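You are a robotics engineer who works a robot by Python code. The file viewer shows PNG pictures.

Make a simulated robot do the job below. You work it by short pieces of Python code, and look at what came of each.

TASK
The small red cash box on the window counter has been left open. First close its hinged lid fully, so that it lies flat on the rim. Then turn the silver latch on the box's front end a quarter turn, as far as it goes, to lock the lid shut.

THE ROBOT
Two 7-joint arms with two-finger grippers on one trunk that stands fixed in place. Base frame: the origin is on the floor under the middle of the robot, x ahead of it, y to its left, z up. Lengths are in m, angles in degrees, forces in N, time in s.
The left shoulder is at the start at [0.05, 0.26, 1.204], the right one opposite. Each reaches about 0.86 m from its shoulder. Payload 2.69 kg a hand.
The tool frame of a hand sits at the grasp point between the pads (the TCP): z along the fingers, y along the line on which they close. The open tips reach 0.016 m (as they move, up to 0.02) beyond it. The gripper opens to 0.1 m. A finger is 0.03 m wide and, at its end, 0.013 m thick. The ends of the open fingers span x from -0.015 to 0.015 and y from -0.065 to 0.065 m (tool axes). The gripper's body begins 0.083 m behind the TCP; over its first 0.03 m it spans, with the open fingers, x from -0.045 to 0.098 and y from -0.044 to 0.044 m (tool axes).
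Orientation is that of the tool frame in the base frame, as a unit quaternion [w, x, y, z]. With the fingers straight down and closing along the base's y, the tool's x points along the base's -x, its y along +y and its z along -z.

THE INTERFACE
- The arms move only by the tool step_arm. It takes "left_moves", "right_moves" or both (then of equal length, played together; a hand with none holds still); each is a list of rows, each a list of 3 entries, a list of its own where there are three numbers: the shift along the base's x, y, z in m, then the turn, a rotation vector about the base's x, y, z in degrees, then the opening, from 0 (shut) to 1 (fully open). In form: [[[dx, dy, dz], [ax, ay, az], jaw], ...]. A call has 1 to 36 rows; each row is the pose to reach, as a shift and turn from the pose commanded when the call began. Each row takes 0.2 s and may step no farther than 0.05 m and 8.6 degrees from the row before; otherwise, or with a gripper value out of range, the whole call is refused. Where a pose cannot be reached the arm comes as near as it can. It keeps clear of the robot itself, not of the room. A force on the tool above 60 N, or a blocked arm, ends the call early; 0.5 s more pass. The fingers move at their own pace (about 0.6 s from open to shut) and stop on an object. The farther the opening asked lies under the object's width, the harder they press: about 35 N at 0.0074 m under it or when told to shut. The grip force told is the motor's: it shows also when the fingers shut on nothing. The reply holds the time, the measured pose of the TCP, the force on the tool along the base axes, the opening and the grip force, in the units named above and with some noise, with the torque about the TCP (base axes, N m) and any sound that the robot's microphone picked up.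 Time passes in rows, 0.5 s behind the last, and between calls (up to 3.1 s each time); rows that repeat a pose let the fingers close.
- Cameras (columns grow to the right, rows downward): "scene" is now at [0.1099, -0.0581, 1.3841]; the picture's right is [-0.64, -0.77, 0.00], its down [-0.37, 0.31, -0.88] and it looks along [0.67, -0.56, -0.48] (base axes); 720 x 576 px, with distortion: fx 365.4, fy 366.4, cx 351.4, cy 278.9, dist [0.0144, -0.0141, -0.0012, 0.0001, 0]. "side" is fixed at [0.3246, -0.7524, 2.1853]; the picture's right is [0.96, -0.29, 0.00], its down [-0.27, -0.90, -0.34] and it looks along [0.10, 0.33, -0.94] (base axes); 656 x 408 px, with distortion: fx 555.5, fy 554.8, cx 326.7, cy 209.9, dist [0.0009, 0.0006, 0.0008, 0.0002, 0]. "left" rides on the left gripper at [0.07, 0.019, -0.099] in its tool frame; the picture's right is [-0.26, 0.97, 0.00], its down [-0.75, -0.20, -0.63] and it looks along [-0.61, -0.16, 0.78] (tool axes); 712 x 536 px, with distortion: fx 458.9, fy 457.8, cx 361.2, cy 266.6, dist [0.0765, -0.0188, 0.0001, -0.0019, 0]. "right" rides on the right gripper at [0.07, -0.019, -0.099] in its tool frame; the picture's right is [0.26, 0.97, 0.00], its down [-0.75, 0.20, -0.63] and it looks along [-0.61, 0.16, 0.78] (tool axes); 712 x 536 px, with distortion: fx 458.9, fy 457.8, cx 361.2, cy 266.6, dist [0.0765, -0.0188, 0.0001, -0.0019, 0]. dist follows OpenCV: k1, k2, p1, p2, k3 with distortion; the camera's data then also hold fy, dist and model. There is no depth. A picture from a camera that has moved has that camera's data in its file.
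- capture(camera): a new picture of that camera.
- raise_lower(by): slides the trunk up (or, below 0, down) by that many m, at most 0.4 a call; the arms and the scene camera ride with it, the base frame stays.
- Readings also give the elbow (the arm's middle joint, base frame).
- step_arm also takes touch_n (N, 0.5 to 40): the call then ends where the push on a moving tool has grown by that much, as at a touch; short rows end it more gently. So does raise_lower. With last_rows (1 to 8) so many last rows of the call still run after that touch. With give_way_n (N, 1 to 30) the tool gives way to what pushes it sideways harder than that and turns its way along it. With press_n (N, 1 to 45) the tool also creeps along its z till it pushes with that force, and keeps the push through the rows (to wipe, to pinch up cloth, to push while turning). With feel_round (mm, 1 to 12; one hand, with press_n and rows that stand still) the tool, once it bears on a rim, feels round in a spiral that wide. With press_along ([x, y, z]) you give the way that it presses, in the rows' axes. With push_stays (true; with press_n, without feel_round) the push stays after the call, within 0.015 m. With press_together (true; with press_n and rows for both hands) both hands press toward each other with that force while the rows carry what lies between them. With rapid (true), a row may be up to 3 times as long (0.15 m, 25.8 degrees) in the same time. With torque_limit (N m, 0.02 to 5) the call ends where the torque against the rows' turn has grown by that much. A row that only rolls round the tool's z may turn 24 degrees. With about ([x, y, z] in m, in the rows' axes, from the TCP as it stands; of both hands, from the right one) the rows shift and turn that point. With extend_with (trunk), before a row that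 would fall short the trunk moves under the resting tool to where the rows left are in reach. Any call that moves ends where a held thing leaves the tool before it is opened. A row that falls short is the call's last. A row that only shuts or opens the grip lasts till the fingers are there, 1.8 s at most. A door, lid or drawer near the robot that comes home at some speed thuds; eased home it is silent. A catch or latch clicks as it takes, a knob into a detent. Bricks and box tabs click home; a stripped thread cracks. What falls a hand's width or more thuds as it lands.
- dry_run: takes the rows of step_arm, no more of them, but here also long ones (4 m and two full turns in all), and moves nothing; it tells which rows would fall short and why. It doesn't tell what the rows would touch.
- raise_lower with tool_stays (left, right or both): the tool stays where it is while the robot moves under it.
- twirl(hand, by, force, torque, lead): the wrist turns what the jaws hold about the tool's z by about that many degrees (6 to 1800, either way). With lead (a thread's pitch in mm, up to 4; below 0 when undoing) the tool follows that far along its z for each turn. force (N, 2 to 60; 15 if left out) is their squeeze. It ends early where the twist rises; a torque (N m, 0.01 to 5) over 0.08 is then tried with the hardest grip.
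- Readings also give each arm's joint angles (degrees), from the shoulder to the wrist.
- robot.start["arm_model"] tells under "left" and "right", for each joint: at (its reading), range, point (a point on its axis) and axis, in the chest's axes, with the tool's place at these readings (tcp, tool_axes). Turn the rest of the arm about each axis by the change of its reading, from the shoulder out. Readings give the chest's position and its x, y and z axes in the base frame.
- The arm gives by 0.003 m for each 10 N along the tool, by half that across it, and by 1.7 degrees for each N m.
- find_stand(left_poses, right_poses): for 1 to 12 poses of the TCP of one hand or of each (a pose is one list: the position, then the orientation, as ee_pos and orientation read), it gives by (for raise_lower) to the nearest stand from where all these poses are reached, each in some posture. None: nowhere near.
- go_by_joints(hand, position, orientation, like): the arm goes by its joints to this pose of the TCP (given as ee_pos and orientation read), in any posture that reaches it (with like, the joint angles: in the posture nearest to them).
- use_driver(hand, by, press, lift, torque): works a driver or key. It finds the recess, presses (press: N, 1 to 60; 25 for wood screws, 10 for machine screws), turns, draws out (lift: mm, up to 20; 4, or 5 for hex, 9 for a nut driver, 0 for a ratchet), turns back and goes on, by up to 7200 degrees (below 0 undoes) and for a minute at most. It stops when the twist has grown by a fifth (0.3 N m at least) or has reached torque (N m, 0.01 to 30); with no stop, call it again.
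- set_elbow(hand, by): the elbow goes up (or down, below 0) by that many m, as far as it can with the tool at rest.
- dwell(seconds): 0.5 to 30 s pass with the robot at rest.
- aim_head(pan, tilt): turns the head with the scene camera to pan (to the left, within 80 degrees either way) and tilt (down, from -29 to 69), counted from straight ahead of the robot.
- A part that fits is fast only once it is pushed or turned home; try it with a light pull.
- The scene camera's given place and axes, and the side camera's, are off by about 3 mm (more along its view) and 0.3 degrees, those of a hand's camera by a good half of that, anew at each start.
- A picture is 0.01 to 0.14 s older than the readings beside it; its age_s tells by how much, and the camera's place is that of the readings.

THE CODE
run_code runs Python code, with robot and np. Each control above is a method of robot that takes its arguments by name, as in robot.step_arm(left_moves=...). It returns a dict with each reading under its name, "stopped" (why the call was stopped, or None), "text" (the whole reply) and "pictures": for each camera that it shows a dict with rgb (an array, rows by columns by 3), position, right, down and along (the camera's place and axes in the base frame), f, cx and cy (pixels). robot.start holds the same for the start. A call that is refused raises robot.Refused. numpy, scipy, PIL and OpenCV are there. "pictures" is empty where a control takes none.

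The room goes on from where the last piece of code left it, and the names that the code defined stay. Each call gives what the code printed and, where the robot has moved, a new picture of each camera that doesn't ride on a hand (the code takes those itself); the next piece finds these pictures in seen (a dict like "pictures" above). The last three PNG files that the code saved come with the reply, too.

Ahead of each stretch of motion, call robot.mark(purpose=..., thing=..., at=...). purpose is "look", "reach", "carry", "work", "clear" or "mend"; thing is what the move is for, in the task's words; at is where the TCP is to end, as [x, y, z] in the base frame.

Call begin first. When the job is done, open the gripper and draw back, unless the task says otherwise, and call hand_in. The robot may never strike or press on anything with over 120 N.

Request:
begin()

```text
The code runs in /workdir/runs/start0.
time: 0.0
left_ee_pos: [0.3743, -0.0508, 1.3]
left_orientation: [0.0, -0.001, 1.0, 0.0]
left_ft_force: [0.1, -0.8, -0.1]
left_torque: [0.0, 0.02, 0.0]
left_gripper_width: 0.1001
left_finger_force: 0.0
left_joint angles: [118.6, -0.7, -70.3, 75.0, -64.9, 113.8, -93.7]
left_elbow: [0.3348, 0.2341, 1.3675]
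right_ee_pos: [0.264, -0.3578, 1.2811]
right_orientation: [0.0, 0.0, 1.0, 0.0]
right_ft_force: [-0.3, 0.1, -0.5]
right_torque: [0.02, 0.02, 0.0]
right_gripper_width: 0.0998
right_finger_force: 0.1
right_joint angles: [17.1, 123.5, 22.2, 118.4, -40.4, 104.7, -143.1]
right_elbow: [0.0138, -0.5295, 1.3901]
trunk travel left (down, up): [-0.262, 0.06]
chest position: [-0.0008, -0.0, 1.2047]
chest axes: [[1.0, 0.0, 0.0], [0.0, 1.0, 0.0], [0.0, 0.0, 1.0]]
head pan, tilt: [-39.7, 28.7]
at 0 s; pictures: scene, side
```

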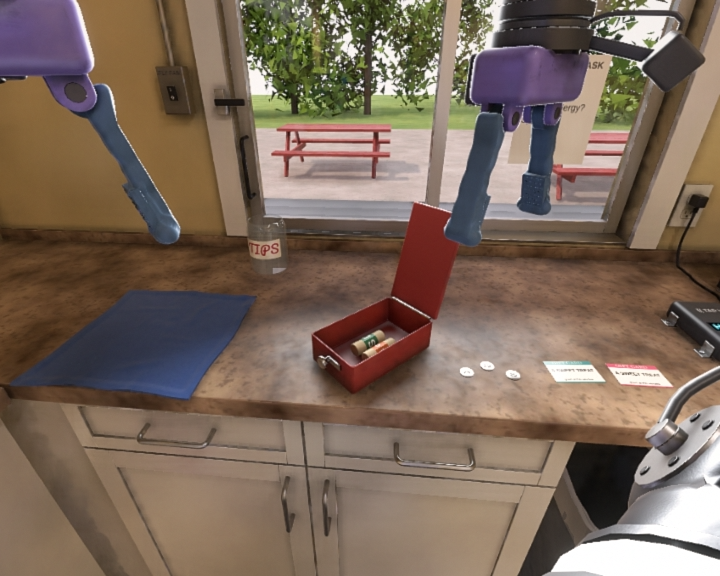

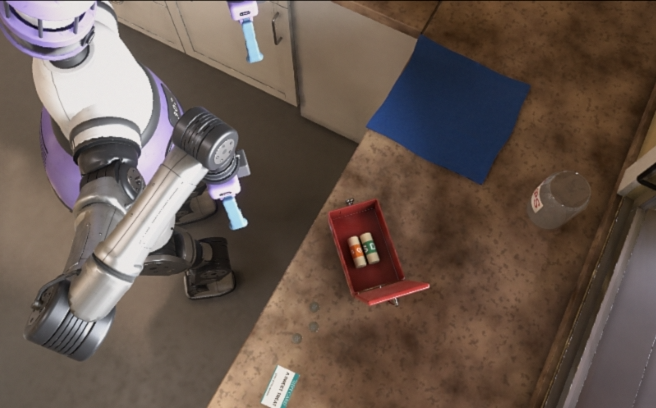

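```python
from PIL import Image
import cv2
print(robot.start.keys())
P=robot.start['pictures']
for k,v in P.items():
    print(k,{a:b for a,b in v.items() if a!='rgb'})
print(robot.start['arm_model'])
def crop(p,box,s,name):
    im=Image.fromarray(p['rgb']).crop(box)
    im=im.resize((im.width*s,im.height*s),Image.BICUBIC); im.save(name)
crop(P['scene'],(290,190,470,410),5,'a.png')
crop(P['side'],(310,180,450,320),7,'b.png')
```

```text
dict_keys(['stopped', 'text', 'time', 'left_ee_pos', 'left_orientation', 'left_ft_force', 'left_torque', 'left_gripper_width', 'left_finger_force', 'left_joint angles', 'left_elbow', 'right_ee_pos', 'right_orientation', 'right_ft_force', 'right_torque', 'right_gripper_width', 'right_finger_force', 'right_joint angles', 'right_elbow', 'trunk travel left (down, up)', 'chest position', 'chest axes', 'head pan, tilt', 'pictures', 'arm_model'])
scene {'position': array([ 0.1099, -0.0581,  1.3841]), 'right': array([-0.6393, -0.769 ,  0.    ]), 'down': array([-0.3695,  0.3072, -0.877 ]), 'along': array([ 0.6744, -0.5607, -0.4805]), 'f': 365.4, 'cx': 351.4, 'cy': 278.9, 'fy': 366.4, 'dist': array([ 0.0144, -0.0141, -0.0012,  0.0001,  0.    ]), 'model': 'radial', 'age_s': 0.087}
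right {'position': array([ 0.1949, -0.3782,  1.3803]), 'right': array([-2.575e-01,  9.663e-01, -6.000e-04]), 'down': array([0.7511, 0.2005, 0.629 ]), 'along': array([ 0.6078,  0.1615, -0.7775]), 'f': 458.9, 'cx': 361.2, 'cy': 266.6, 'fy': 457.8, 'dist': array([ 0.0765, -0.0188,  0.0001, -0.0019,  0.    ]), 'model': 'radial', 'age_s': 0.063}
left {'position': array([ 0.3038, -0.0338,  1.3995]), 'right': array([2.588e-01, 9.659e-01, 3.000e-04]), 'down': array([ 0.7504, -0.2013,  0.6296]), 'along': array([ 0.6082, -0.1628, -0.7769]), 'f': 458.9, 'cx': 361.2, 'cy': 266.6, 'fy': 457.8, 'dist': array([ 0.0765, -0.0188,  0.0001, -0.0019,  0.    ]), 'model': 'radial', 'age_s': 0.094}
side {'position': array([ 0.3246, -0.7524,  2.1853]), 'right': array([ 0.9582, -0.2862,  0.    ]), 'down': array([-0.269 , -0.9008, -0.3407]), 'along': array([ 0.0975,  0.3265, -0.9402]), 'f': 555.5, 'cx': 326.7, 'cy': 209.9, 'fy': 554.8, 'dist': array([0.0009, 0.0006, 0.0008, 0.0002, 0.    ]), 'model': 'radial', 'age_s': 0.082}
{'left': {'at': [118.61, -0.73, -70.26, 75.04, -64.92, 113.84, -93.73], 'range': [[-66.0, 170.0], [-23.0, 147.0], [-147.0, 147.0], [2.0, 144.0], [-164.0, 164.0], [-115.0, 115.0], [-172.0, 172.0]], 'point': [[0.05, 0.1914, 0.0], [0.05, 0.26, 0.0], [0.1369, 0.2587, 0.0474], [0.3362, 0.237, 0.1638], [0.3602, 0.1481, 0.213], [0.3733, -0.0504, 0.301], [0.3733, -0.0505, 0.246]], 'axis': [[0.0, -1.0, 0.0], [-0.4789, 0.0, 0.8779], [-0.8778, 0.0127, -0.4788], [0.4469, -0.3378, -0.8284], [-0.0602, 0.9125, -0.4045], [0.9978, 0.0657, -0.0002], [0.0001, 0.0005, 1.0]], 'slides': [False, False, False, False, False, False, False], 'tcp': [0.3733, -0.0505, 0.096], 'tool_axes': [[-1.0, -0.0007, 0.0001], [-0.0007, 1.0, -0.0005], [-0.0001, -0.0005, -1.0]]}, 'right': {'at': [17.13, 123.53, 22.19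, 118.39, -40.37, 104.66, -143.14], 'range': [[-66.0, 170.0], [-23.0, 147.0], [-147.0, 147.0], [2.0, 144.0], [-164.0, 164.0], [-115.0, 115.0], [-172.0, 172.0]], 'point': [[0.05, -0.1914, 0.0], [0.05, -0.26, 0.0], [0.0339, -0.3425, 0.0523], [0.0122, -0.5309, 0.1856], [0.0961, -0.4842, 0.2264], [0.2646, -0.3581, 0.2816], [0.2646, -0.3581, 0.2266]], 'axis': [[0.0, -1.0, 0.0], [-0.9556, 0.0, -0.2946], [-0.1627, -0.8336, 0.5278], [-0.5883, 0.5114, 0.6264], [0.7742, 0.5798, 0.2537], [-0.5994, 0.8004, -0.0002], [0.0006, 0.0003, -1.0]], 'slides': [False, False, False, False, False, False, False], 'tcp': [0.2647, -0.358, 0.0766], 'tool_axes': [[-1.0, 0.0006, -0.0006], [0.0006, 1.0, 0.0003], [0.0006, 0.0003, -1.0]]}}
at 0 s; pictures: a.png, b.png
```

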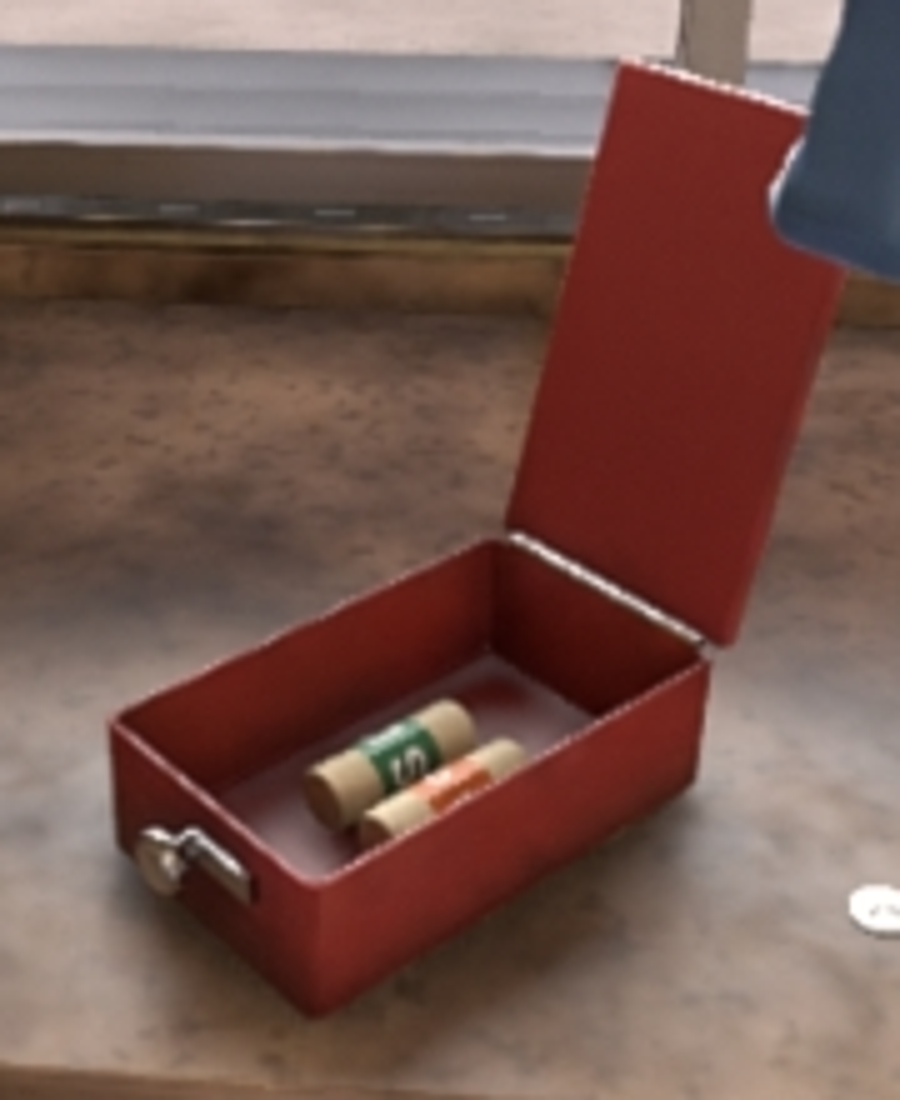

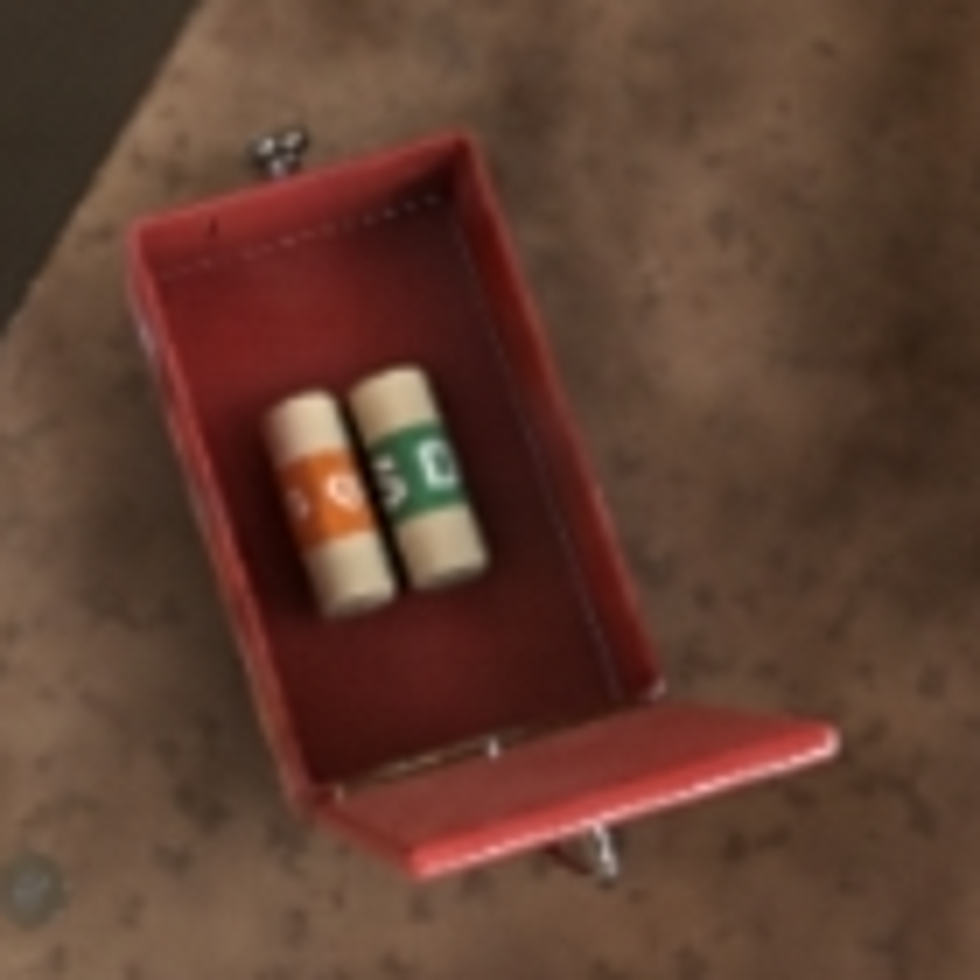

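```python
def ray(p,u,v):
    K=np.array([[p['f'],0,p['cx']],[0,p.get('fy',p['f']),p['cy']],[0,0,1.]])
    x,y=cv2.undistortPoints(np.array([[[u,v]]],float),K,np.array(p['dist'],float))[0,0]
    d=x*np.array(p['right'])+y*np.array(p['down'])+np.array(p['along'])
    return np.array(p['position']),d/np.linalg.norm(d)
def proj(p,X):
    X=np.atleast_2d(X)-np.array(p['position'])
    C=np.stack([X@p['right'],X@p['down'],X@p['along']],1)
    K=np.array([[p['f'],0,p['cx']],[0,p.get('fy',p['f']),p['cy']],[0,0,1.]])
    return cv2.projectPoints(C.reshape(-1,1,3),np.zeros(3),np.zeros(3),K,np.array(p['dist'],float))[0][:,0]
def tri(*rs):
    A=np.zeros((3,3));b=np.zeros(3)
    for o,d in rs:
        M=np.eye(3)-np.outer(d,d);A+=M;b+=M@o
    X=np.linalg.solve(A,b)
    return X,[float(np.linalg.norm(np.cross(X-o,d))) for o,d in rs]
np.set_printoptions(precision=4,suppress=True)
S=lambda u,v:ray(P['scene'],290+(u+.5)/5-.5,190+(v+.5)/5-.5)
D=lambda u,v:ray(P['side'],310+(u+.5)/7-.5,180+(v+.5)/7-.5)
for n,a,b in [('front far',(110,718),(468,130)),('front near',(315,888),(130,225)),('back near',(712,655),(298,812)),('back far',(497,535),(662,690)),('lid far',(620,60),(838,735)),('knob',(160,860),(278,148))]:
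    print(n,tri(S(*a),D(*b)))
Image.fromarray(P['right']['rgb']).save('a.png')
Image.fromarray(P['left']['rgb']).save('b.png')
```

```text
front far (array([ 0.5665, -0.3414,  0.9819]), [0.0023448446933928844, 0.0023448446933928514])
front near (array([ 0.4498, -0.3411,  0.9829]), [0.0016874165968970539, 0.0016874165968970855])
back near (array([ 0.4477, -0.54  ,  0.9824]), [0.0023604489298593, 0.002360448929859327])
back far (array([ 0.5657, -0.538 ,  0.9823]), [0.001667574397114389, 0.0016675743971144])
lid far (array([ 0.5686, -0.5962,  1.1736]), [0.0005117905749512445, 0.0005117905749511346])
knob (array([ 0.5079, -0.3225,  0.9652]), [0.000851724696607325, 0.0008517246966074837])
at 0 s; pictures: a.png, b.png
```

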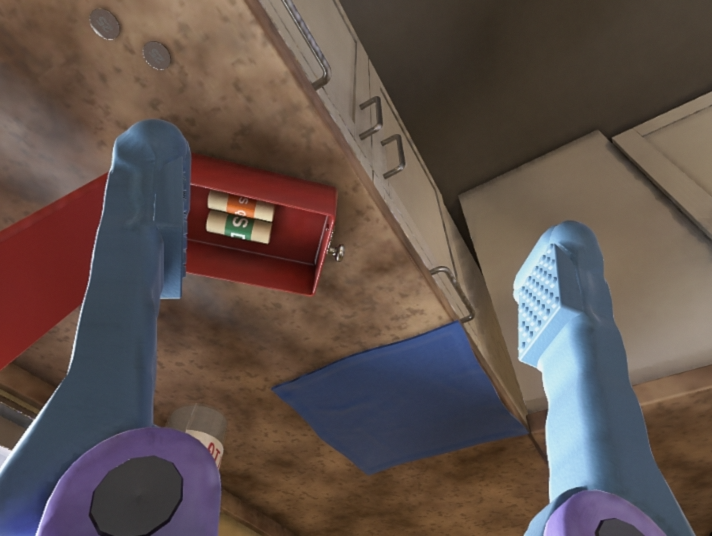

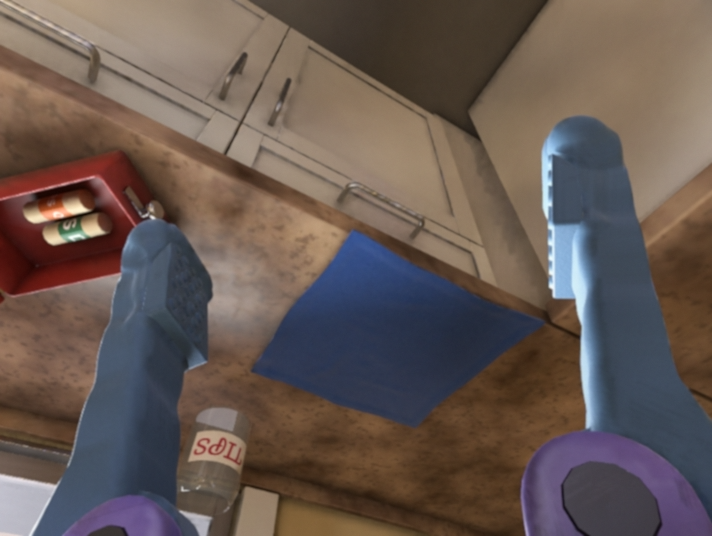

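```python
def cap(c,n=1):
    ims=[]
    for i in range(n):
        p=robot.capture(camera=c)['pictures'][c]; ims.append(p['rgb'].astype(float))
    p=dict(p); p['rgb']=np.mean(ims,0).round().astype(np.uint8); return p
Q={c:cap(c,4) for c in ['scene','side','left','right']}
def zoom(p,X,r,size=500,gamma=0.75):
    u,v=proj(p,X)[0]; u=int(round(u)); v=int(round(v))
    a=(255*(p['rgb']/255.)**gamma).astype(np.uint8)
    box=(u-r,v-r,u+r,v+r)
    return Image.fromarray(a).crop(box).resize((size,size),Image.LANCZOS),box
out=Image.new('RGB',(1200,1200))
for i,c in enumerate(Q):
    im,b=zoom(Q[c],[0.5,-0.33,0.965],25,600); print(c,b); out.paste(im,(600*(i%2),600*(i//2)))
out.save('a.png')
```

```text
scene (303, 337, 353, 387)
side (322, 180, 372, 230)
left (118, 180, 168, 230)
right (308, 222, 358, 272)
at 0 s; pictures: a.png
```

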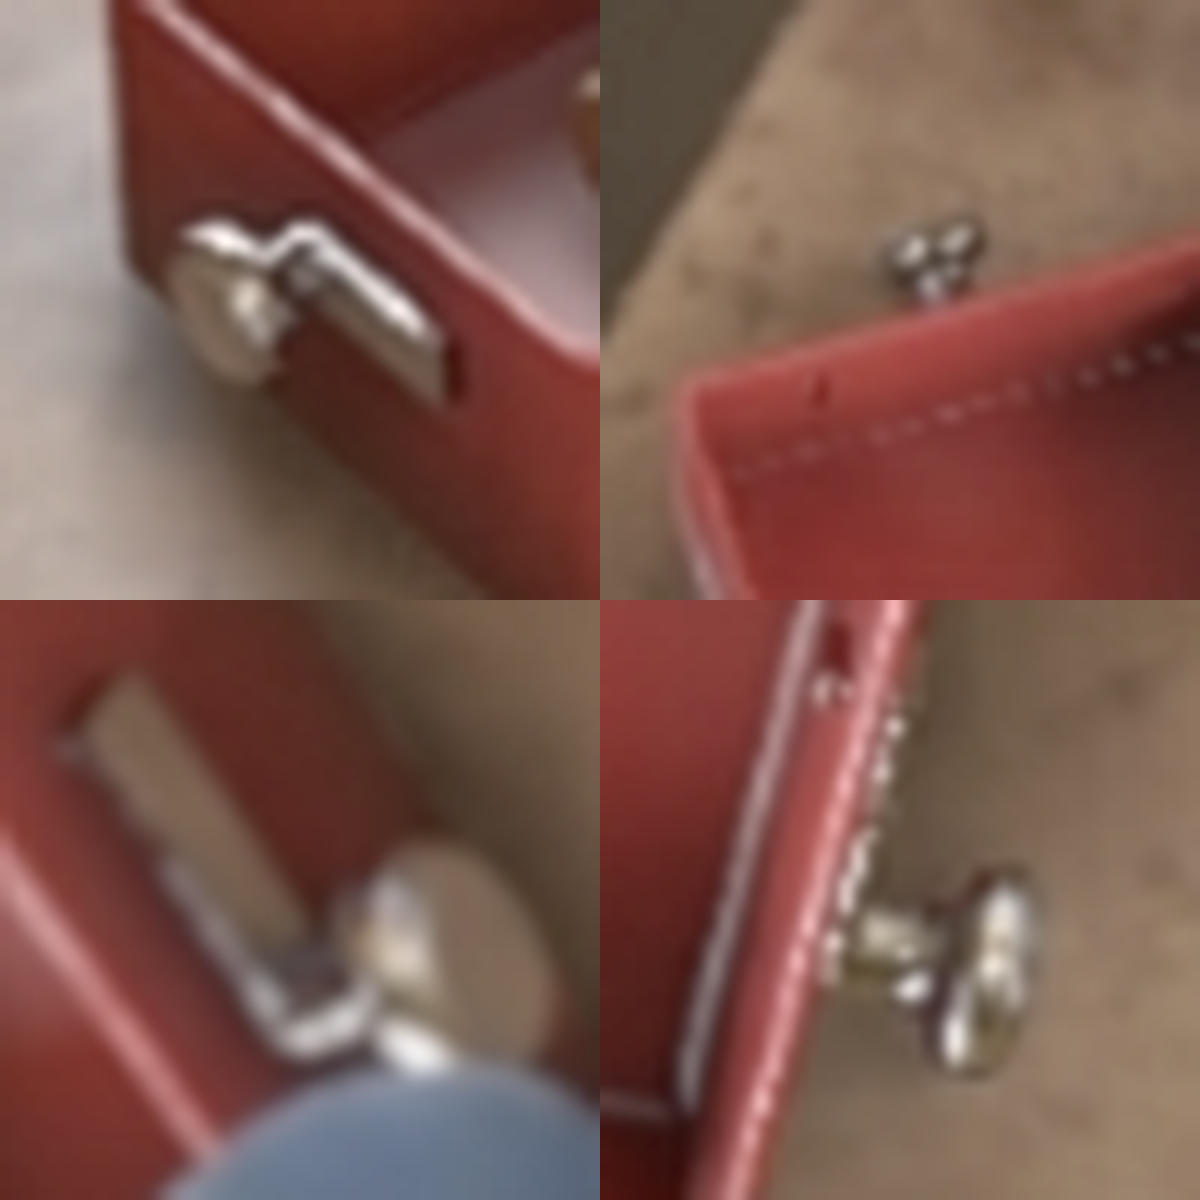

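```python
def onplane(r,ax,val):
    o,d=r; return o+d*(val-o[ax])/d[ax]
print(onplane(S(315,1018),0,0.4498),onplane(S(315,1018),1,-0.3411))
print(onplane(S(315,888),0,0.4498),onplane(S(315,888),1,-0.3411))
print('cloth corner',tri(ray(P['scene'],190,398),ray(P['side'],367,127),ray(P['left'],353,230),ray(P['right'],460,322)))
print('cloth corner2',tri(ray(P['scene'],256,296),ray(P['side'],482,184),ray(P['left'],251,371),ray(P['right'],273,387)))
print('coin',tri(ray(P['scene'],466,372),ray(P['side'],314,307),ray(P['right'],157,55)))
for uv in [(210,405),(358,146),(420,35)]: print(onplane(ray(P['side'],*uv),2,0.92))
Q['side']=cap('side',8)
im,b=zoom(Q['side'],[0.508,-0.59,1.1],45,1080); im.save('a.png'); print(b)
Image.fromarray((255*(Q['side']['rgb']/255.)**.7).astype(np.uint8)).resize((1312,816),Image.LANCZOS).save('b.png')
```

```text
[ 0.4498 -0.3433  0.924 ] [ 0.4472 -0.3411  0.9275]
[ 0.4498 -0.3432  0.9809] [ 0.4473 -0.3411  0.9838]
cloth corner (array([ 0.6148, -0.1277,  0.9247]), [0.004296469474930605, 0.0035705004178981543, 0.0008793719549448405, 0.005238649045479784])
cloth corner2 (array([ 0.837 , -0.3595,  0.9241]), [0.0034269275903332803, 0.0030725328445795545, 0.002447355785866796, 0.005919701455441021])
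coin (array([ 0.3597, -0.53  ,  0.9233]), [0.0019042357849333726, 0.0013577490584407422, 0.0024367121826176876])
[ 0.088  -0.6687  0.92  ]
[ 0.5809 -0.1708  0.92  ]
[0.8463 0.1024 0.92  ]
(348, 253, 438, 343)
at 0 s; pictures: a.png, b.png
```

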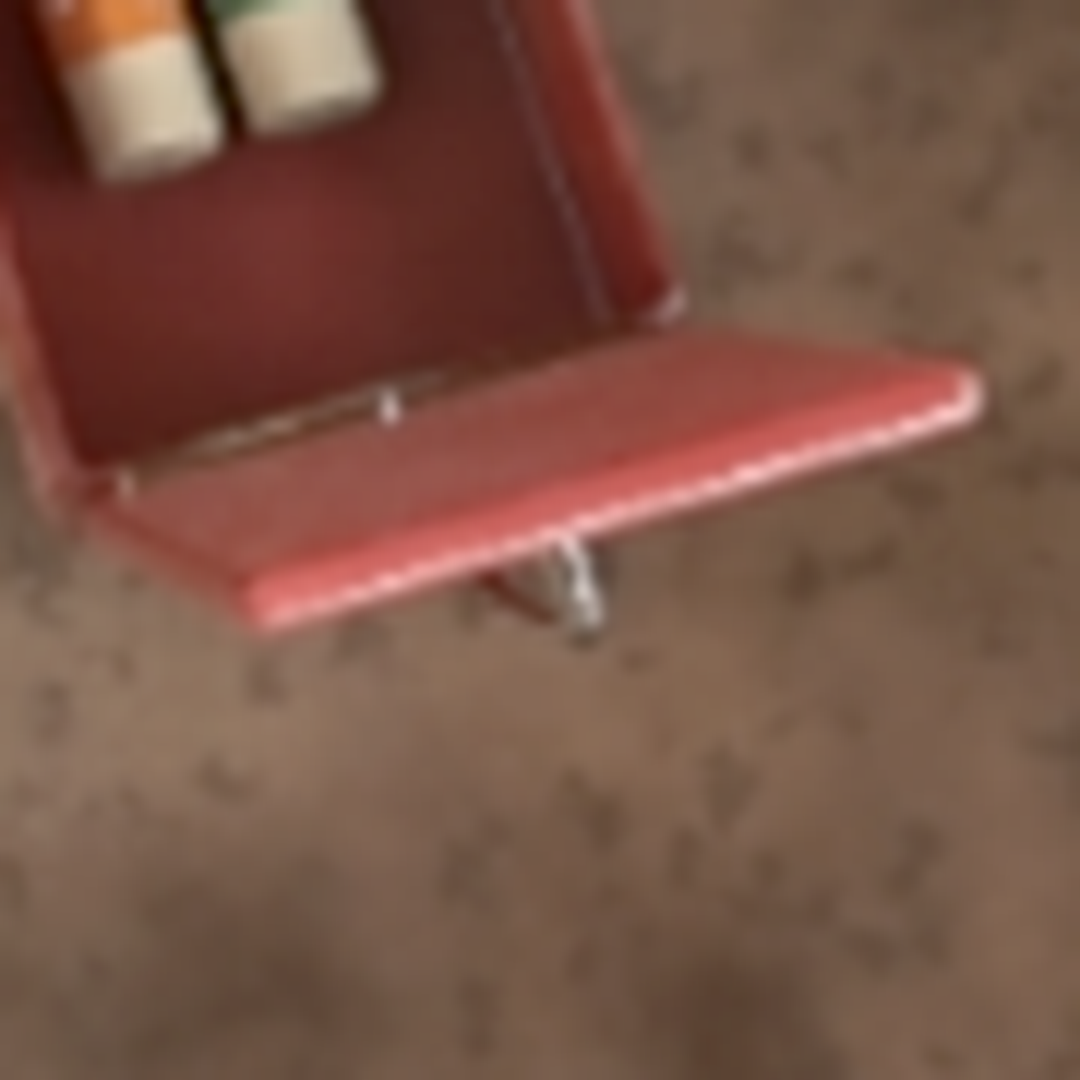

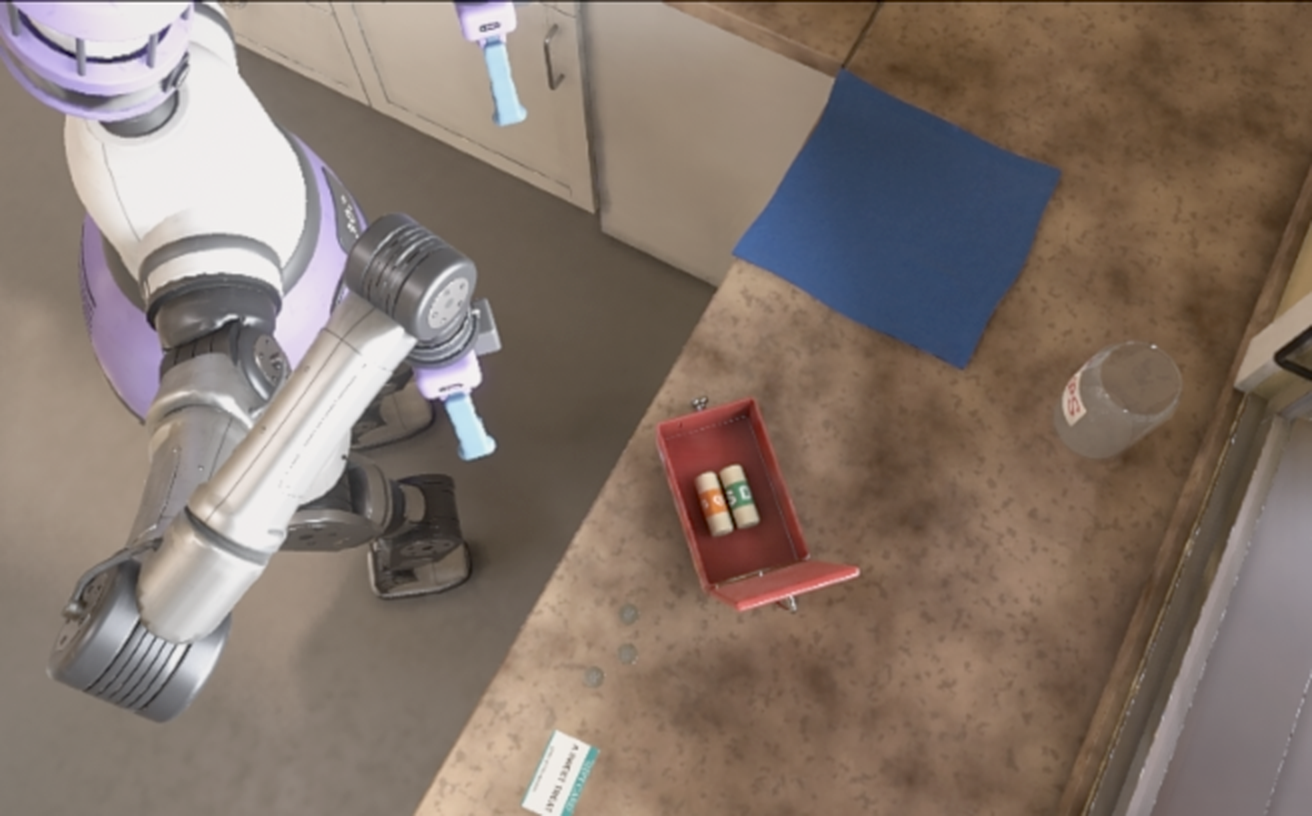

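```python
Z=lambda u,v:ray(Q['side'],348+(u+.5)/12-.5,253+(v+.5)/12-.5)
for n,uv,x in [('h top',(590,625),.508),('h base',(565,540),.508),('h low',(485,578),.508),('lid out mid',(620,520),.508),('lid in mid',(600,465),.508),('lid out near',(262,632),.449),('lid out far',(985,410),.567)]:
    print(n,onplane(Z(*uv),0,x))
out=Image.new('RGB',(1600,1000))
def cr(p,box,s,g=.75):
    a=(255*(p['rgb']/255.)**g).astype(np.uint8)
    im=Image.fromarray(a).crop(box); return im.resize((im.width*s,im.height*s),Image.LANCZOS)
cr(Q['right'],(0,130,360,390),4).save('a.png')
cr(Q['left'],(0,130,200,320),5).save('b.png')
```

```text
h top [ 0.508  -0.6069  1.1227]
h base [ 0.508  -0.5933  1.1263]
h low [ 0.508  -0.5823  1.0374]
lid out mid [ 0.508  -0.6007  1.1784]
lid in mid [ 0.508  -0.5917  1.1776]
lid out near [ 0.449  -0.6031  1.1905]
lid out far [ 0.567  -0.6006  1.1787]
at 0 s; pictures: a.png, b.png
```

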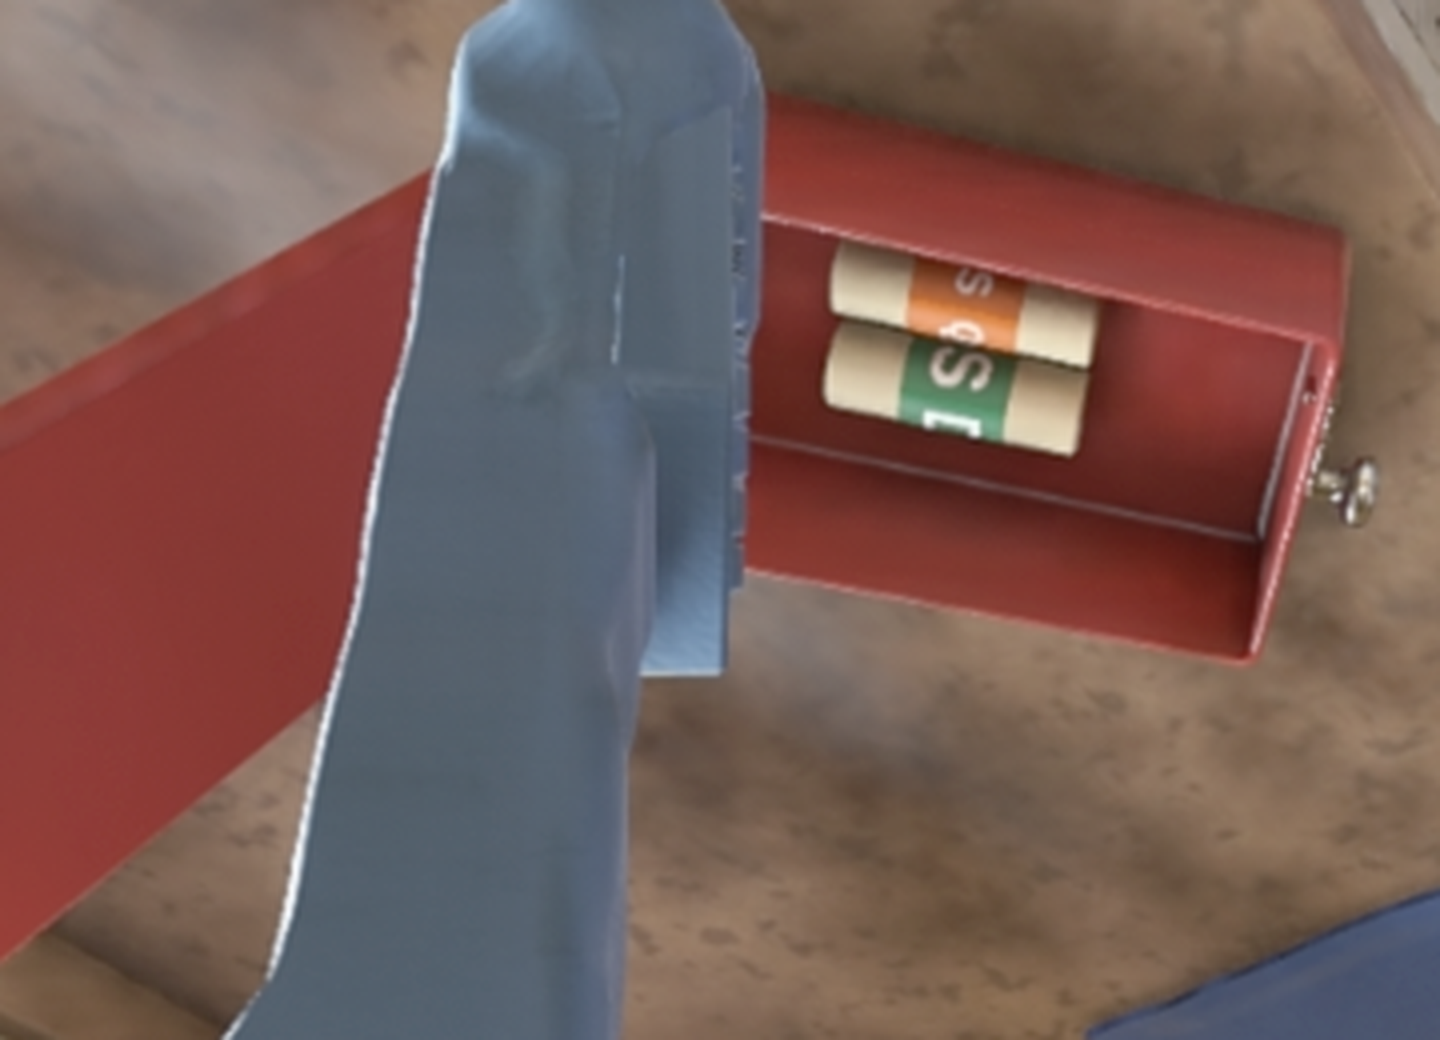

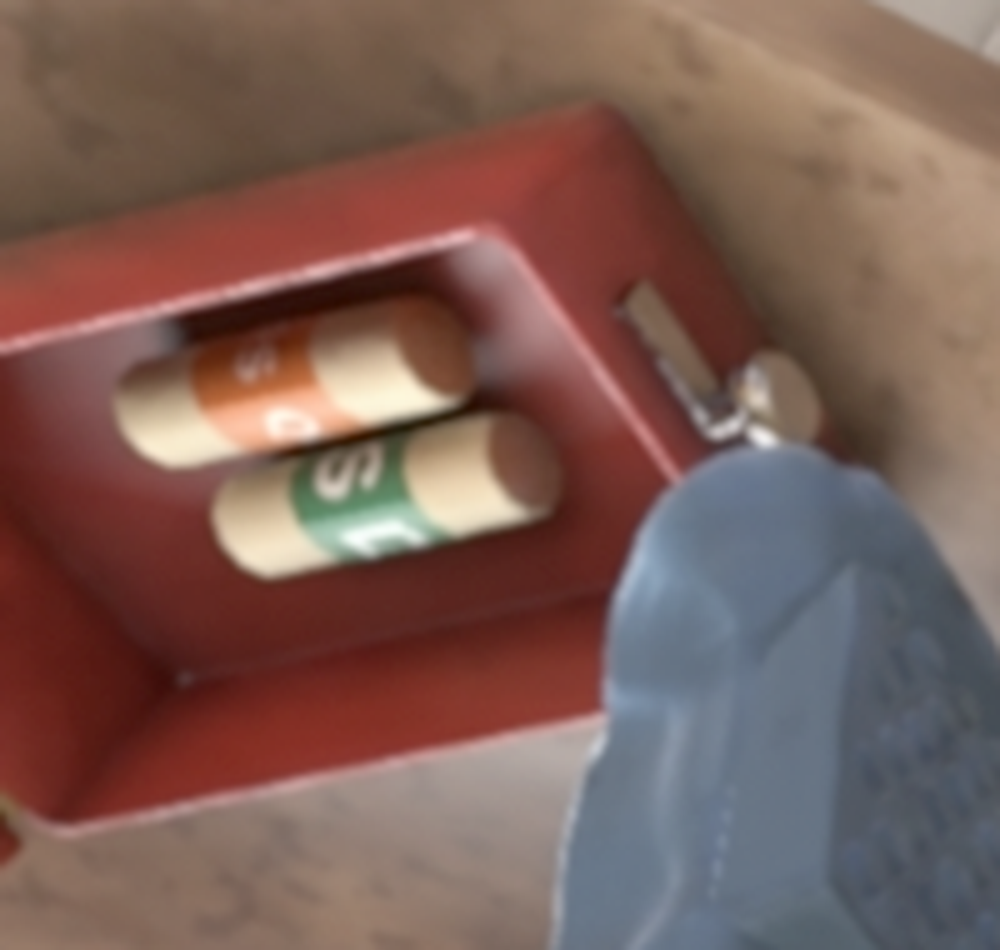

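```python
Rr=lambda u,v:ray(Q['right'],0+(u+.5)/4-.5,130+(v+.5)/4-.5)
Ll=lambda u,v:ray(Q['left'],0+(u+.5)/5-.5,130+(v+.5)/5-.5)
print('FN',tri(S(315,890),D(128,223),Rr(1338,342),Ll(493,225)))
print('FF',tri(S(108,718),D(470,128),Rr(1255,663)))
print('FNb',tri(S(315,1018),Rr(1347,230),Ll(603,100)))
print('BF',tri(S(497,535),D(662,690),Ll(55,838)))
print('knob',tri(S(160,860),D(278,148),Rr(1360,492),Ll(775,402)))
print('armtip',tri(S(250,888),Ll(632,295),Rr(1330,405)))
from scipy.spatial.transform import Rotation as Rot
from scipy.optimize import least_squares
AM=robot.start['arm_model']
def fk(h,q,chest=np.array([-0.0008,0,1.2047])):
    m=AM[h]; R=np.eye(3); t=np.zeros(3); pts=[]
    for i in range(7):
        p=np.array(m['point'][i]); a=np.array(m['axis'][i]); a=a/np.linalg.norm(a)
        pts.append(R@p+t+chest)
        Ri=Rot.from_rotvec(a*np.radians(q[i]-m['at'][i])).as_matrix()
        t=t+R@(p-Ri@p); R=R@Ri
    return R@np.array(m['tcp'])+t+chest, R@np.array(m['tool_axes']).T, np.array(pts)
def ik(h,p,R,q0,chest=np.array([-0.0008,0,1.2047]),w=1e-5):
    rg=np.array(AM[h]['range'])
    def f(q):
        pp,RR,_=fk(h,q,chest)
        return np.r_[pp-p,0.2*Rot.from_matrix(RR@R.T).as_rotvec(),w*(q-q0)]
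    s=least_squares(f,np.clip(q0,rg[:,0]+1.01,rg[:,1]-1.01),bounds=(rg[:,0]+1,rg[:,1]-1))
    return s.x,np.linalg.norm(s.fun[:6])
def quat(R):
    x,y,z,w=Rot.from_matrix(R).as_quat(); return [w,x,y,z]
def mat(q): return Rot.from_quat([q[1],q[2],q[3],q[0]]).as_matrix()
def RX(a): return Rot.from_euler('x',a,degrees=True).as_matrix()
def RY(a): return Rot.from_euler('y',a,degrees=True).as_matrix()
def RZ(a): return Rot.from_euler('z',a,degrees=True).as_matrix()
for uv in [(300,250),(500,256),(700,262)]: print('wall',onplane(ray(P['scene'],*uv),2,0.923))
```

```text
FN (array([ 0.4493, -0.3401,  0.9825]), [0.002012924294485758, 0.0018063173625756412, 0.0015461109405271877, 0.0012395080134537109])
FF (array([ 0.5666, -0.3399,  0.9807]), [0.002768603778882922, 0.0029226529288832455, 0.0025003618835965882])
FNb (array([ 0.448 , -0.3406,  0.9269]), [0.0008758466382668558, 0.001560794681800265, 0.0017429856685550417])
BF (array([ 0.567 , -0.5376,  0.9813]), [0.002752274362581198, 0.0008837748816430061, 0.002039809103232057])
knob (array([ 0.5078, -0.3218,  0.9647]), [0.0013180918979342601, 0.0008023939425541599, 0.0015936444152730505, 0.0008911669913892135])
armtip (array([ 0.4773, -0.3362,  0.966 ]), [0.0015416425922701738, 0.0008728628763012511, 0.0009893272248491219])
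wall [ 0.9992 -0.5925  0.923 ]
wall [ 0.584  -1.0234  0.923 ]
wall [ 0.1959 -1.4242  0.923 ]
at 0 s; pictures: none, as the robot has not moved
```

```python
H=np.array([0.508,-0.541,0.984]); TH=105.
def lidpt(s,n,th,dx=0): return H+RX(th)@np.array([dx,s,n])
Rdown=np.array([[0,-1,0],[-1,0,0],[0,0,-1.]]).T  # tool x=-y, y=-x, z=-z
print(np.linalg.det(Rdown))
def Rlid(th,g): return RX(th-90+g)@Rdown   # g: angle of tool over lid plane
q0=np.array(robot.start['right_joint angles'])
for g in (10,14):
    q=q0.copy(); q[6]=40
    print('g',g)
    q,e=ik('right',lidpt(0.235,0.045,TH),Rlid(TH,g-10),q); print('pre',lidpt(0.235,0.045,TH),q.round(),round(e,4))
    for th in np.linspace(TH,0,8):
        q,e=ik('right',lidpt(0.143,0.029,th),Rlid(th,g),q); print(round(th),lidpt(0.143,0.029,th),q.round(),round(e,4),fk('right',q)[2][3])
K=np.array([0.508,-0.322,0.965])
qq=q.copy()
for b in (20,35,50):
    q=qq.copy()
    for a in np.linspace(-75,15,4):
        R=RY(a)@Rlid(0,b)
        q,e=ik('right',K-0.008*R[:,2],R,q); print(b,a,q.round(),round(e,4),fk('right',q)[2][[3,5]].ravel())
cr(Q['right'],(480,200,640,400),5).save('a.png')
```

```text
1.0
g 10
pre [ 0.508  -0.6453  1.1993] [-63. 137.  29.   7. -34. 112.  53.] 0.0089
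105 [ 0.508  -0.606   1.1146] [-61. 128.  31.  30. -29. 102.  61.] 0.0 [ 0.2427 -0.5129  1.2932]
90 [ 0.508 -0.57   1.127] [-42. 127.  23.  58. -44.  87.  76.] 0.0 [ 0.1999 -0.5186  1.3449]
75 [ 0.508  -0.532   1.1296] [-34. 132.  18.  75. -55.  79.  91.] 0.0 [ 0.1914 -0.5004  1.3815]
60 [ 0.508  -0.4946  1.1223] [-33. 141.  15.  87. -64.  74. 106.] 0.0 [ 0.2054 -0.4635  1.4131]
45 [ 0.508  -0.4604  1.1056] [-38. 146.  21.  94. -78.  79. 124.] 0.0 [ 0.2351 -0.4389  1.4114]
30 [ 0.508  -0.4317  1.0806] [-51. 146.  34.  97. -95.  95. 137.] 0.0 [ 0.2777 -0.4353  1.367 ]
15 [ 0.508  -0.4104  1.049 ] [ -65.  146.   44.   99. -109.  109.  145.] 0.0114 [ 0.3102 -0.433   1.3105]
0 [ 0.508 -0.398  1.013] [ -65.  146.   39.  106. -116.  110.  150.] 0.0612 [ 0.31   -0.4342  1.3091]
g 14
pre [ 0.508  -0.6453  1.1993] [-63. 136.  32.   7. -34. 114.  54.] 0.0148
105 [ 0.508  -0.606   1.1146] [-65. 132.  21.  22. -14. 106.  56.] 0.0 [ 0.2607 -0.5018  1.2826]
90 [ 0.508 -0.57   1.127] [-41. 133.  10.  55. -29.  86.  69.] 0.0 [ 0.2126 -0.5006  1.3618]
75 [ 0.508  -0.532   1.1296] [-32. 140.   4.  73. -38.  73.  82.] 0.0 [ 0.202  -0.4696  1.4096]
60 [ 0.508  -0.4946  1.1223] [-31. 146.   7.  85. -53.  69. 100.] 0.0 [ 0.2073 -0.4426  1.4303]
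45 [ 0.508  -0.4604  1.1056] [-37. 146.  19.  93. -74.  76. 121.] 0.0 [ 0.2296 -0.4393  1.4158]
30 [ 0.508  -0.4317  1.0806] [-49. 146.  32.  97. -91.  91. 136.] 0.0 [ 0.2706 -0.4358  1.376 ]
15 [ 0.508  -0.4104  1.049 ] [ -65.  146.   45.   97. -107.  108.  144.] 0.0038 [ 0.3102 -0.4328  1.3107]
0 [ 0.508 -0.398  1.013] [ -65.  146.   40.  105. -114.  108.  150.] 0.0531 [ 0.3101 -0.434   1.3093]
20 -75.0 [ -65.  143.   48.  110. -128.   99.  171.] 0.1963 [ 0.3007 -0.4484  1.3072  0.447  -0.2101  1.1505]
20 -45.0 [ -65.  146.   45.  109. -118.   98.  171.] 0.1233 [ 0.3103 -0.4328  1.3108  0.4474 -0.2029  1.1343]
20 -15.0 [ -65.  146.   44.  112. -113.   99.  169.] 0.094 [ 0.3102 -0.4331  1.3104  0.433  -0.2023  1.1248]
20 15.0 [ -65.  146.   45.  108. -104.  101.  141.] 0.1065 [ 0.3102 -0.4328  1.3107  0.4556 -0.2072  1.1354]
35 -75.0 [ -65.  125.   49.  126. -146.   89.  171.] 0.1719 [ 0.2375 -0.5216  1.278   0.3759 -0.2636  1.1473]
35 -45.0 [ -65.  146.   45.  110. -118.   91.  171.] 0.0962 [ 0.3103 -0.4328  1.3108  0.4467 -0.2018  1.1352]
35 -15.0 [ -65.  146.   45.  110. -109.   92.  168.] 0.0565 [ 0.3102 -0.4329  1.3107  0.4421 -0.2021  1.1314]
35 15.0 [-65. 146.  46. 103. -96.  95. 140.] 0.0782 [ 0.3103 -0.4326  1.3111  0.4805 -0.2147  1.1488]
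50 -75.0 [ -65.  114.   47.  132. -156.   77.  171.] 0.1443 [ 0.1885 -0.5556  1.2545  0.3397 -0.2989  1.1361]
50 -45.0 [ -65.  136.   48.  117. -125.   83.  171.] 0.0743 [ 0.2808 -0.4767  1.2978  0.4181 -0.2319  1.1427]
50 -15.0 [ -65.  146.   45.  108. -106.   85.  166.] 0.019 [ 0.3103 -0.4328  1.3108  0.4538 -0.205   1.1367]
50 15.0 [-65. 146.  46.  97. -87.  90. 137.] 0.0507 [ 0.3103 -0.4325  1.3112  0.5064 -0.2292  1.1596]
at 0 s; pictures: a.png
```

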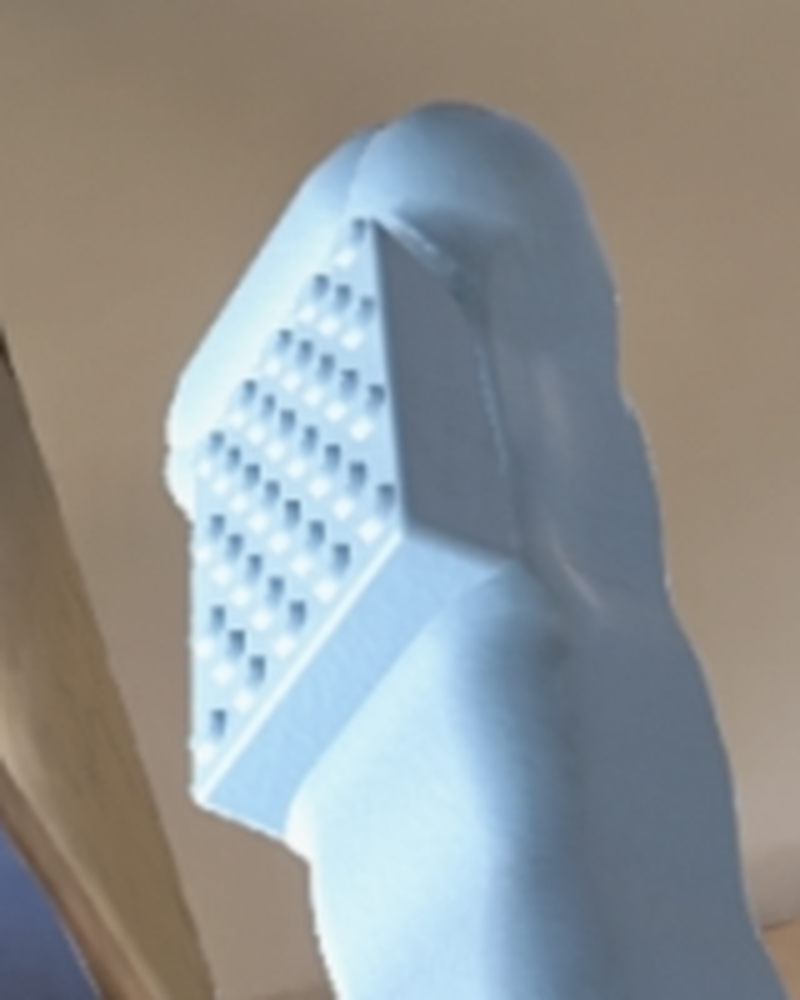

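```python
rng=np.random.default_rng(0)
def sols(h,p,R,dz=0,n=25):
    rg=np.array(AM[h]['range']); out=[]; ch=np.array([-0.0008,0,1.2047+dz])
    for i in range(n):
        q,e=ik(h,p,R,rng.uniform(rg[:,0],rg[:,1]),ch,w=2e-6)
        if e<1e-3: out.append((q,fk(h,q,ch)[2][3]))
    return sorted(out,key=lambda s:s[1][2])
import time; t=time.time()
for th in (105,50,0):
    print('th',th)
    for q,el in sols('right',lidpt(0.143,0.029,th),Rlid(th,12),n=20): print('  ',q.round(),el)
print(time.time()-t)
print('left')
for a in (-60,30):
    R=RY(a)@Rlid(0,25); print(a)
    for q,el in sols('left',K-0.008*R[:,2],R,n=12): print('  ',q.round(),el)
```

```text
th 105
   [  98.   56.  -80.   26.  102. -114. -113.] [ 0.2472 -0.5227  1.2368]
   [  98.   56.  -80.   26.  102. -114. -113.] [ 0.2472 -0.5227  1.2368]
   [ 98.  56. -80.  26. -78. 114.  67.] [ 0.2474 -0.5226  1.2369]
   [101.  56. -88.  26. -72. 113.  67.] [ 0.2458 -0.523   1.2427]
   [106.  31. 106.  26.  78. 114.  38.] [ 0.3134 -0.4453  1.2764]
   [106.  31. 106.  26.  78. 114.  38.] [ 0.3134 -0.4453  1.2764]
   [ 106.   31.  106.   27. -102. -114. -142.] [ 0.3135 -0.4451  1.2765]
   [ 106.   31.  106.   27. -102. -114. -142.] [ 0.3135 -0.4451  1.2765]
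   [-65. 128.  40.  26. -34. 105.  61.] [ 0.247  -0.5139  1.2801]
   [ -65.  127.   40.   27.  146. -105. -119.] [ 0.2468 -0.514   1.2801]
   [-65. 128.  39.  26. -33. 105.  61.] [ 0.2472 -0.5135  1.2808]
   [ 116.   51. -146.   26.  -29.  104.   60.] [ 0.2486 -0.5113  1.2844]
   [ 116.   51. -146.   26.  -29.  104.   60.] [ 0.2486 -0.5113  1.2844]
   [ 116.   37.  146.   27. -145. -105. -136.] [ 0.2875 -0.4665  1.3039]
   [ -63.  142.  -30.   27. -149. -105. -135.] [ 0.2843 -0.4696  1.305 ]
   [ -63.  142.  -29.   27. -150. -105. -135.] [ 0.2839 -0.47    1.3051]
   [ -61.  139.  -17.   27. -162. -103. -132.] [ 0.2749 -0.4792  1.3061]
th 50
   [  99.   59.  -88.   92. -110.  114.  116.] [ 0.2344 -0.532   1.2363]
   [  99.   59.  -88.   92.   70. -114.  -64.] [ 0.2343 -0.532   1.2363]
   [ -64.  123.   69.   92.   79. -105.  -62.] [ 0.2264 -0.5279  1.2829]
   [-44. 132.  38.  92. -86.  90. 119.] [ 0.2193 -0.4978  1.3589]
   [-40. 135.  31.  92. -82.  85. 119.] [ 0.2189 -0.4852  1.3771]
   [ 129.  -22.  130.   92. -150.  -50. -129.] [ 0.3003 -0.1507  1.3898]
   [ 129.  -22.  130.   92. -150.  -50. -129.] [ 0.3003 -0.1507  1.3898]
   [-34. 146.  15.  92. -70.  74. 116.] [ 0.2217 -0.4401  1.4217]
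th 0
   [ 28.  -3.  -7.  90.  98. 103.  63.] [ 0.2196 -0.2391  0.9222]
   [ 30.   6. -17.  90. 108. 113.  66.] [ 0.2286 -0.29    0.9287]
   [ 30.   8. -19.  90. 110. 114.  66.] [ 0.2303 -0.2976  0.9308]
   [ 30.   8. -19.  90. 110. 114.  66.] [ 0.2303 -0.2976  0.9308]
   [ 30.   8. -19.  90. 110. 114.  66.] [ 0.2303 -0.2976  0.9308]
   [ 28. -22.  12.  90.  79.  83.  64.] [ 0.2131 -0.1404  0.9438]
   [ 28. -22.  12.  90.  79.  83.  64.] [ 0.2131 -0.1403  0.9438]
   [ 28. -22.  12.  90.  79.  83.  64.] [ 0.2131 -0.1403  0.9438]
   [ 106.   22. -143.   90. -110.  114.  152.] [ 0.3523 -0.3711  1.2756]
   [ 106.   22. -143.   90. -110.  114.  152.] [ 0.3524 -0.371   1.2756]
2.8998076915740967
left
-60
   [ 36. -22. -49.  62.  47. -27.  85.] [0.2377 0.1243 0.9695]
   [ 36. -22. -49.  62.  47. -27.  86.] [0.2384 0.1248 0.9697]
   [ 36. -21. -49.  62.  47. -27.  86.] [0.239  0.1253 0.9699]
   [  56.  -12.  -81.   62. -147.   11.  -41.] [0.3162 0.17   1.0319]
   [  61.  -12.  -87.   62. -163.    9.  -18.] [0.3283 0.1723 1.0507]
   [  61.  -12.  -87.   62. -163.    9.  -18.] [0.3284 0.1724 1.051 ]
   [  73.  -13. -105.   62.  145.   12.   56.] [0.3512 0.1657 1.109 ]
30
at 0 s; pictures: none, as the robot has not moved
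```

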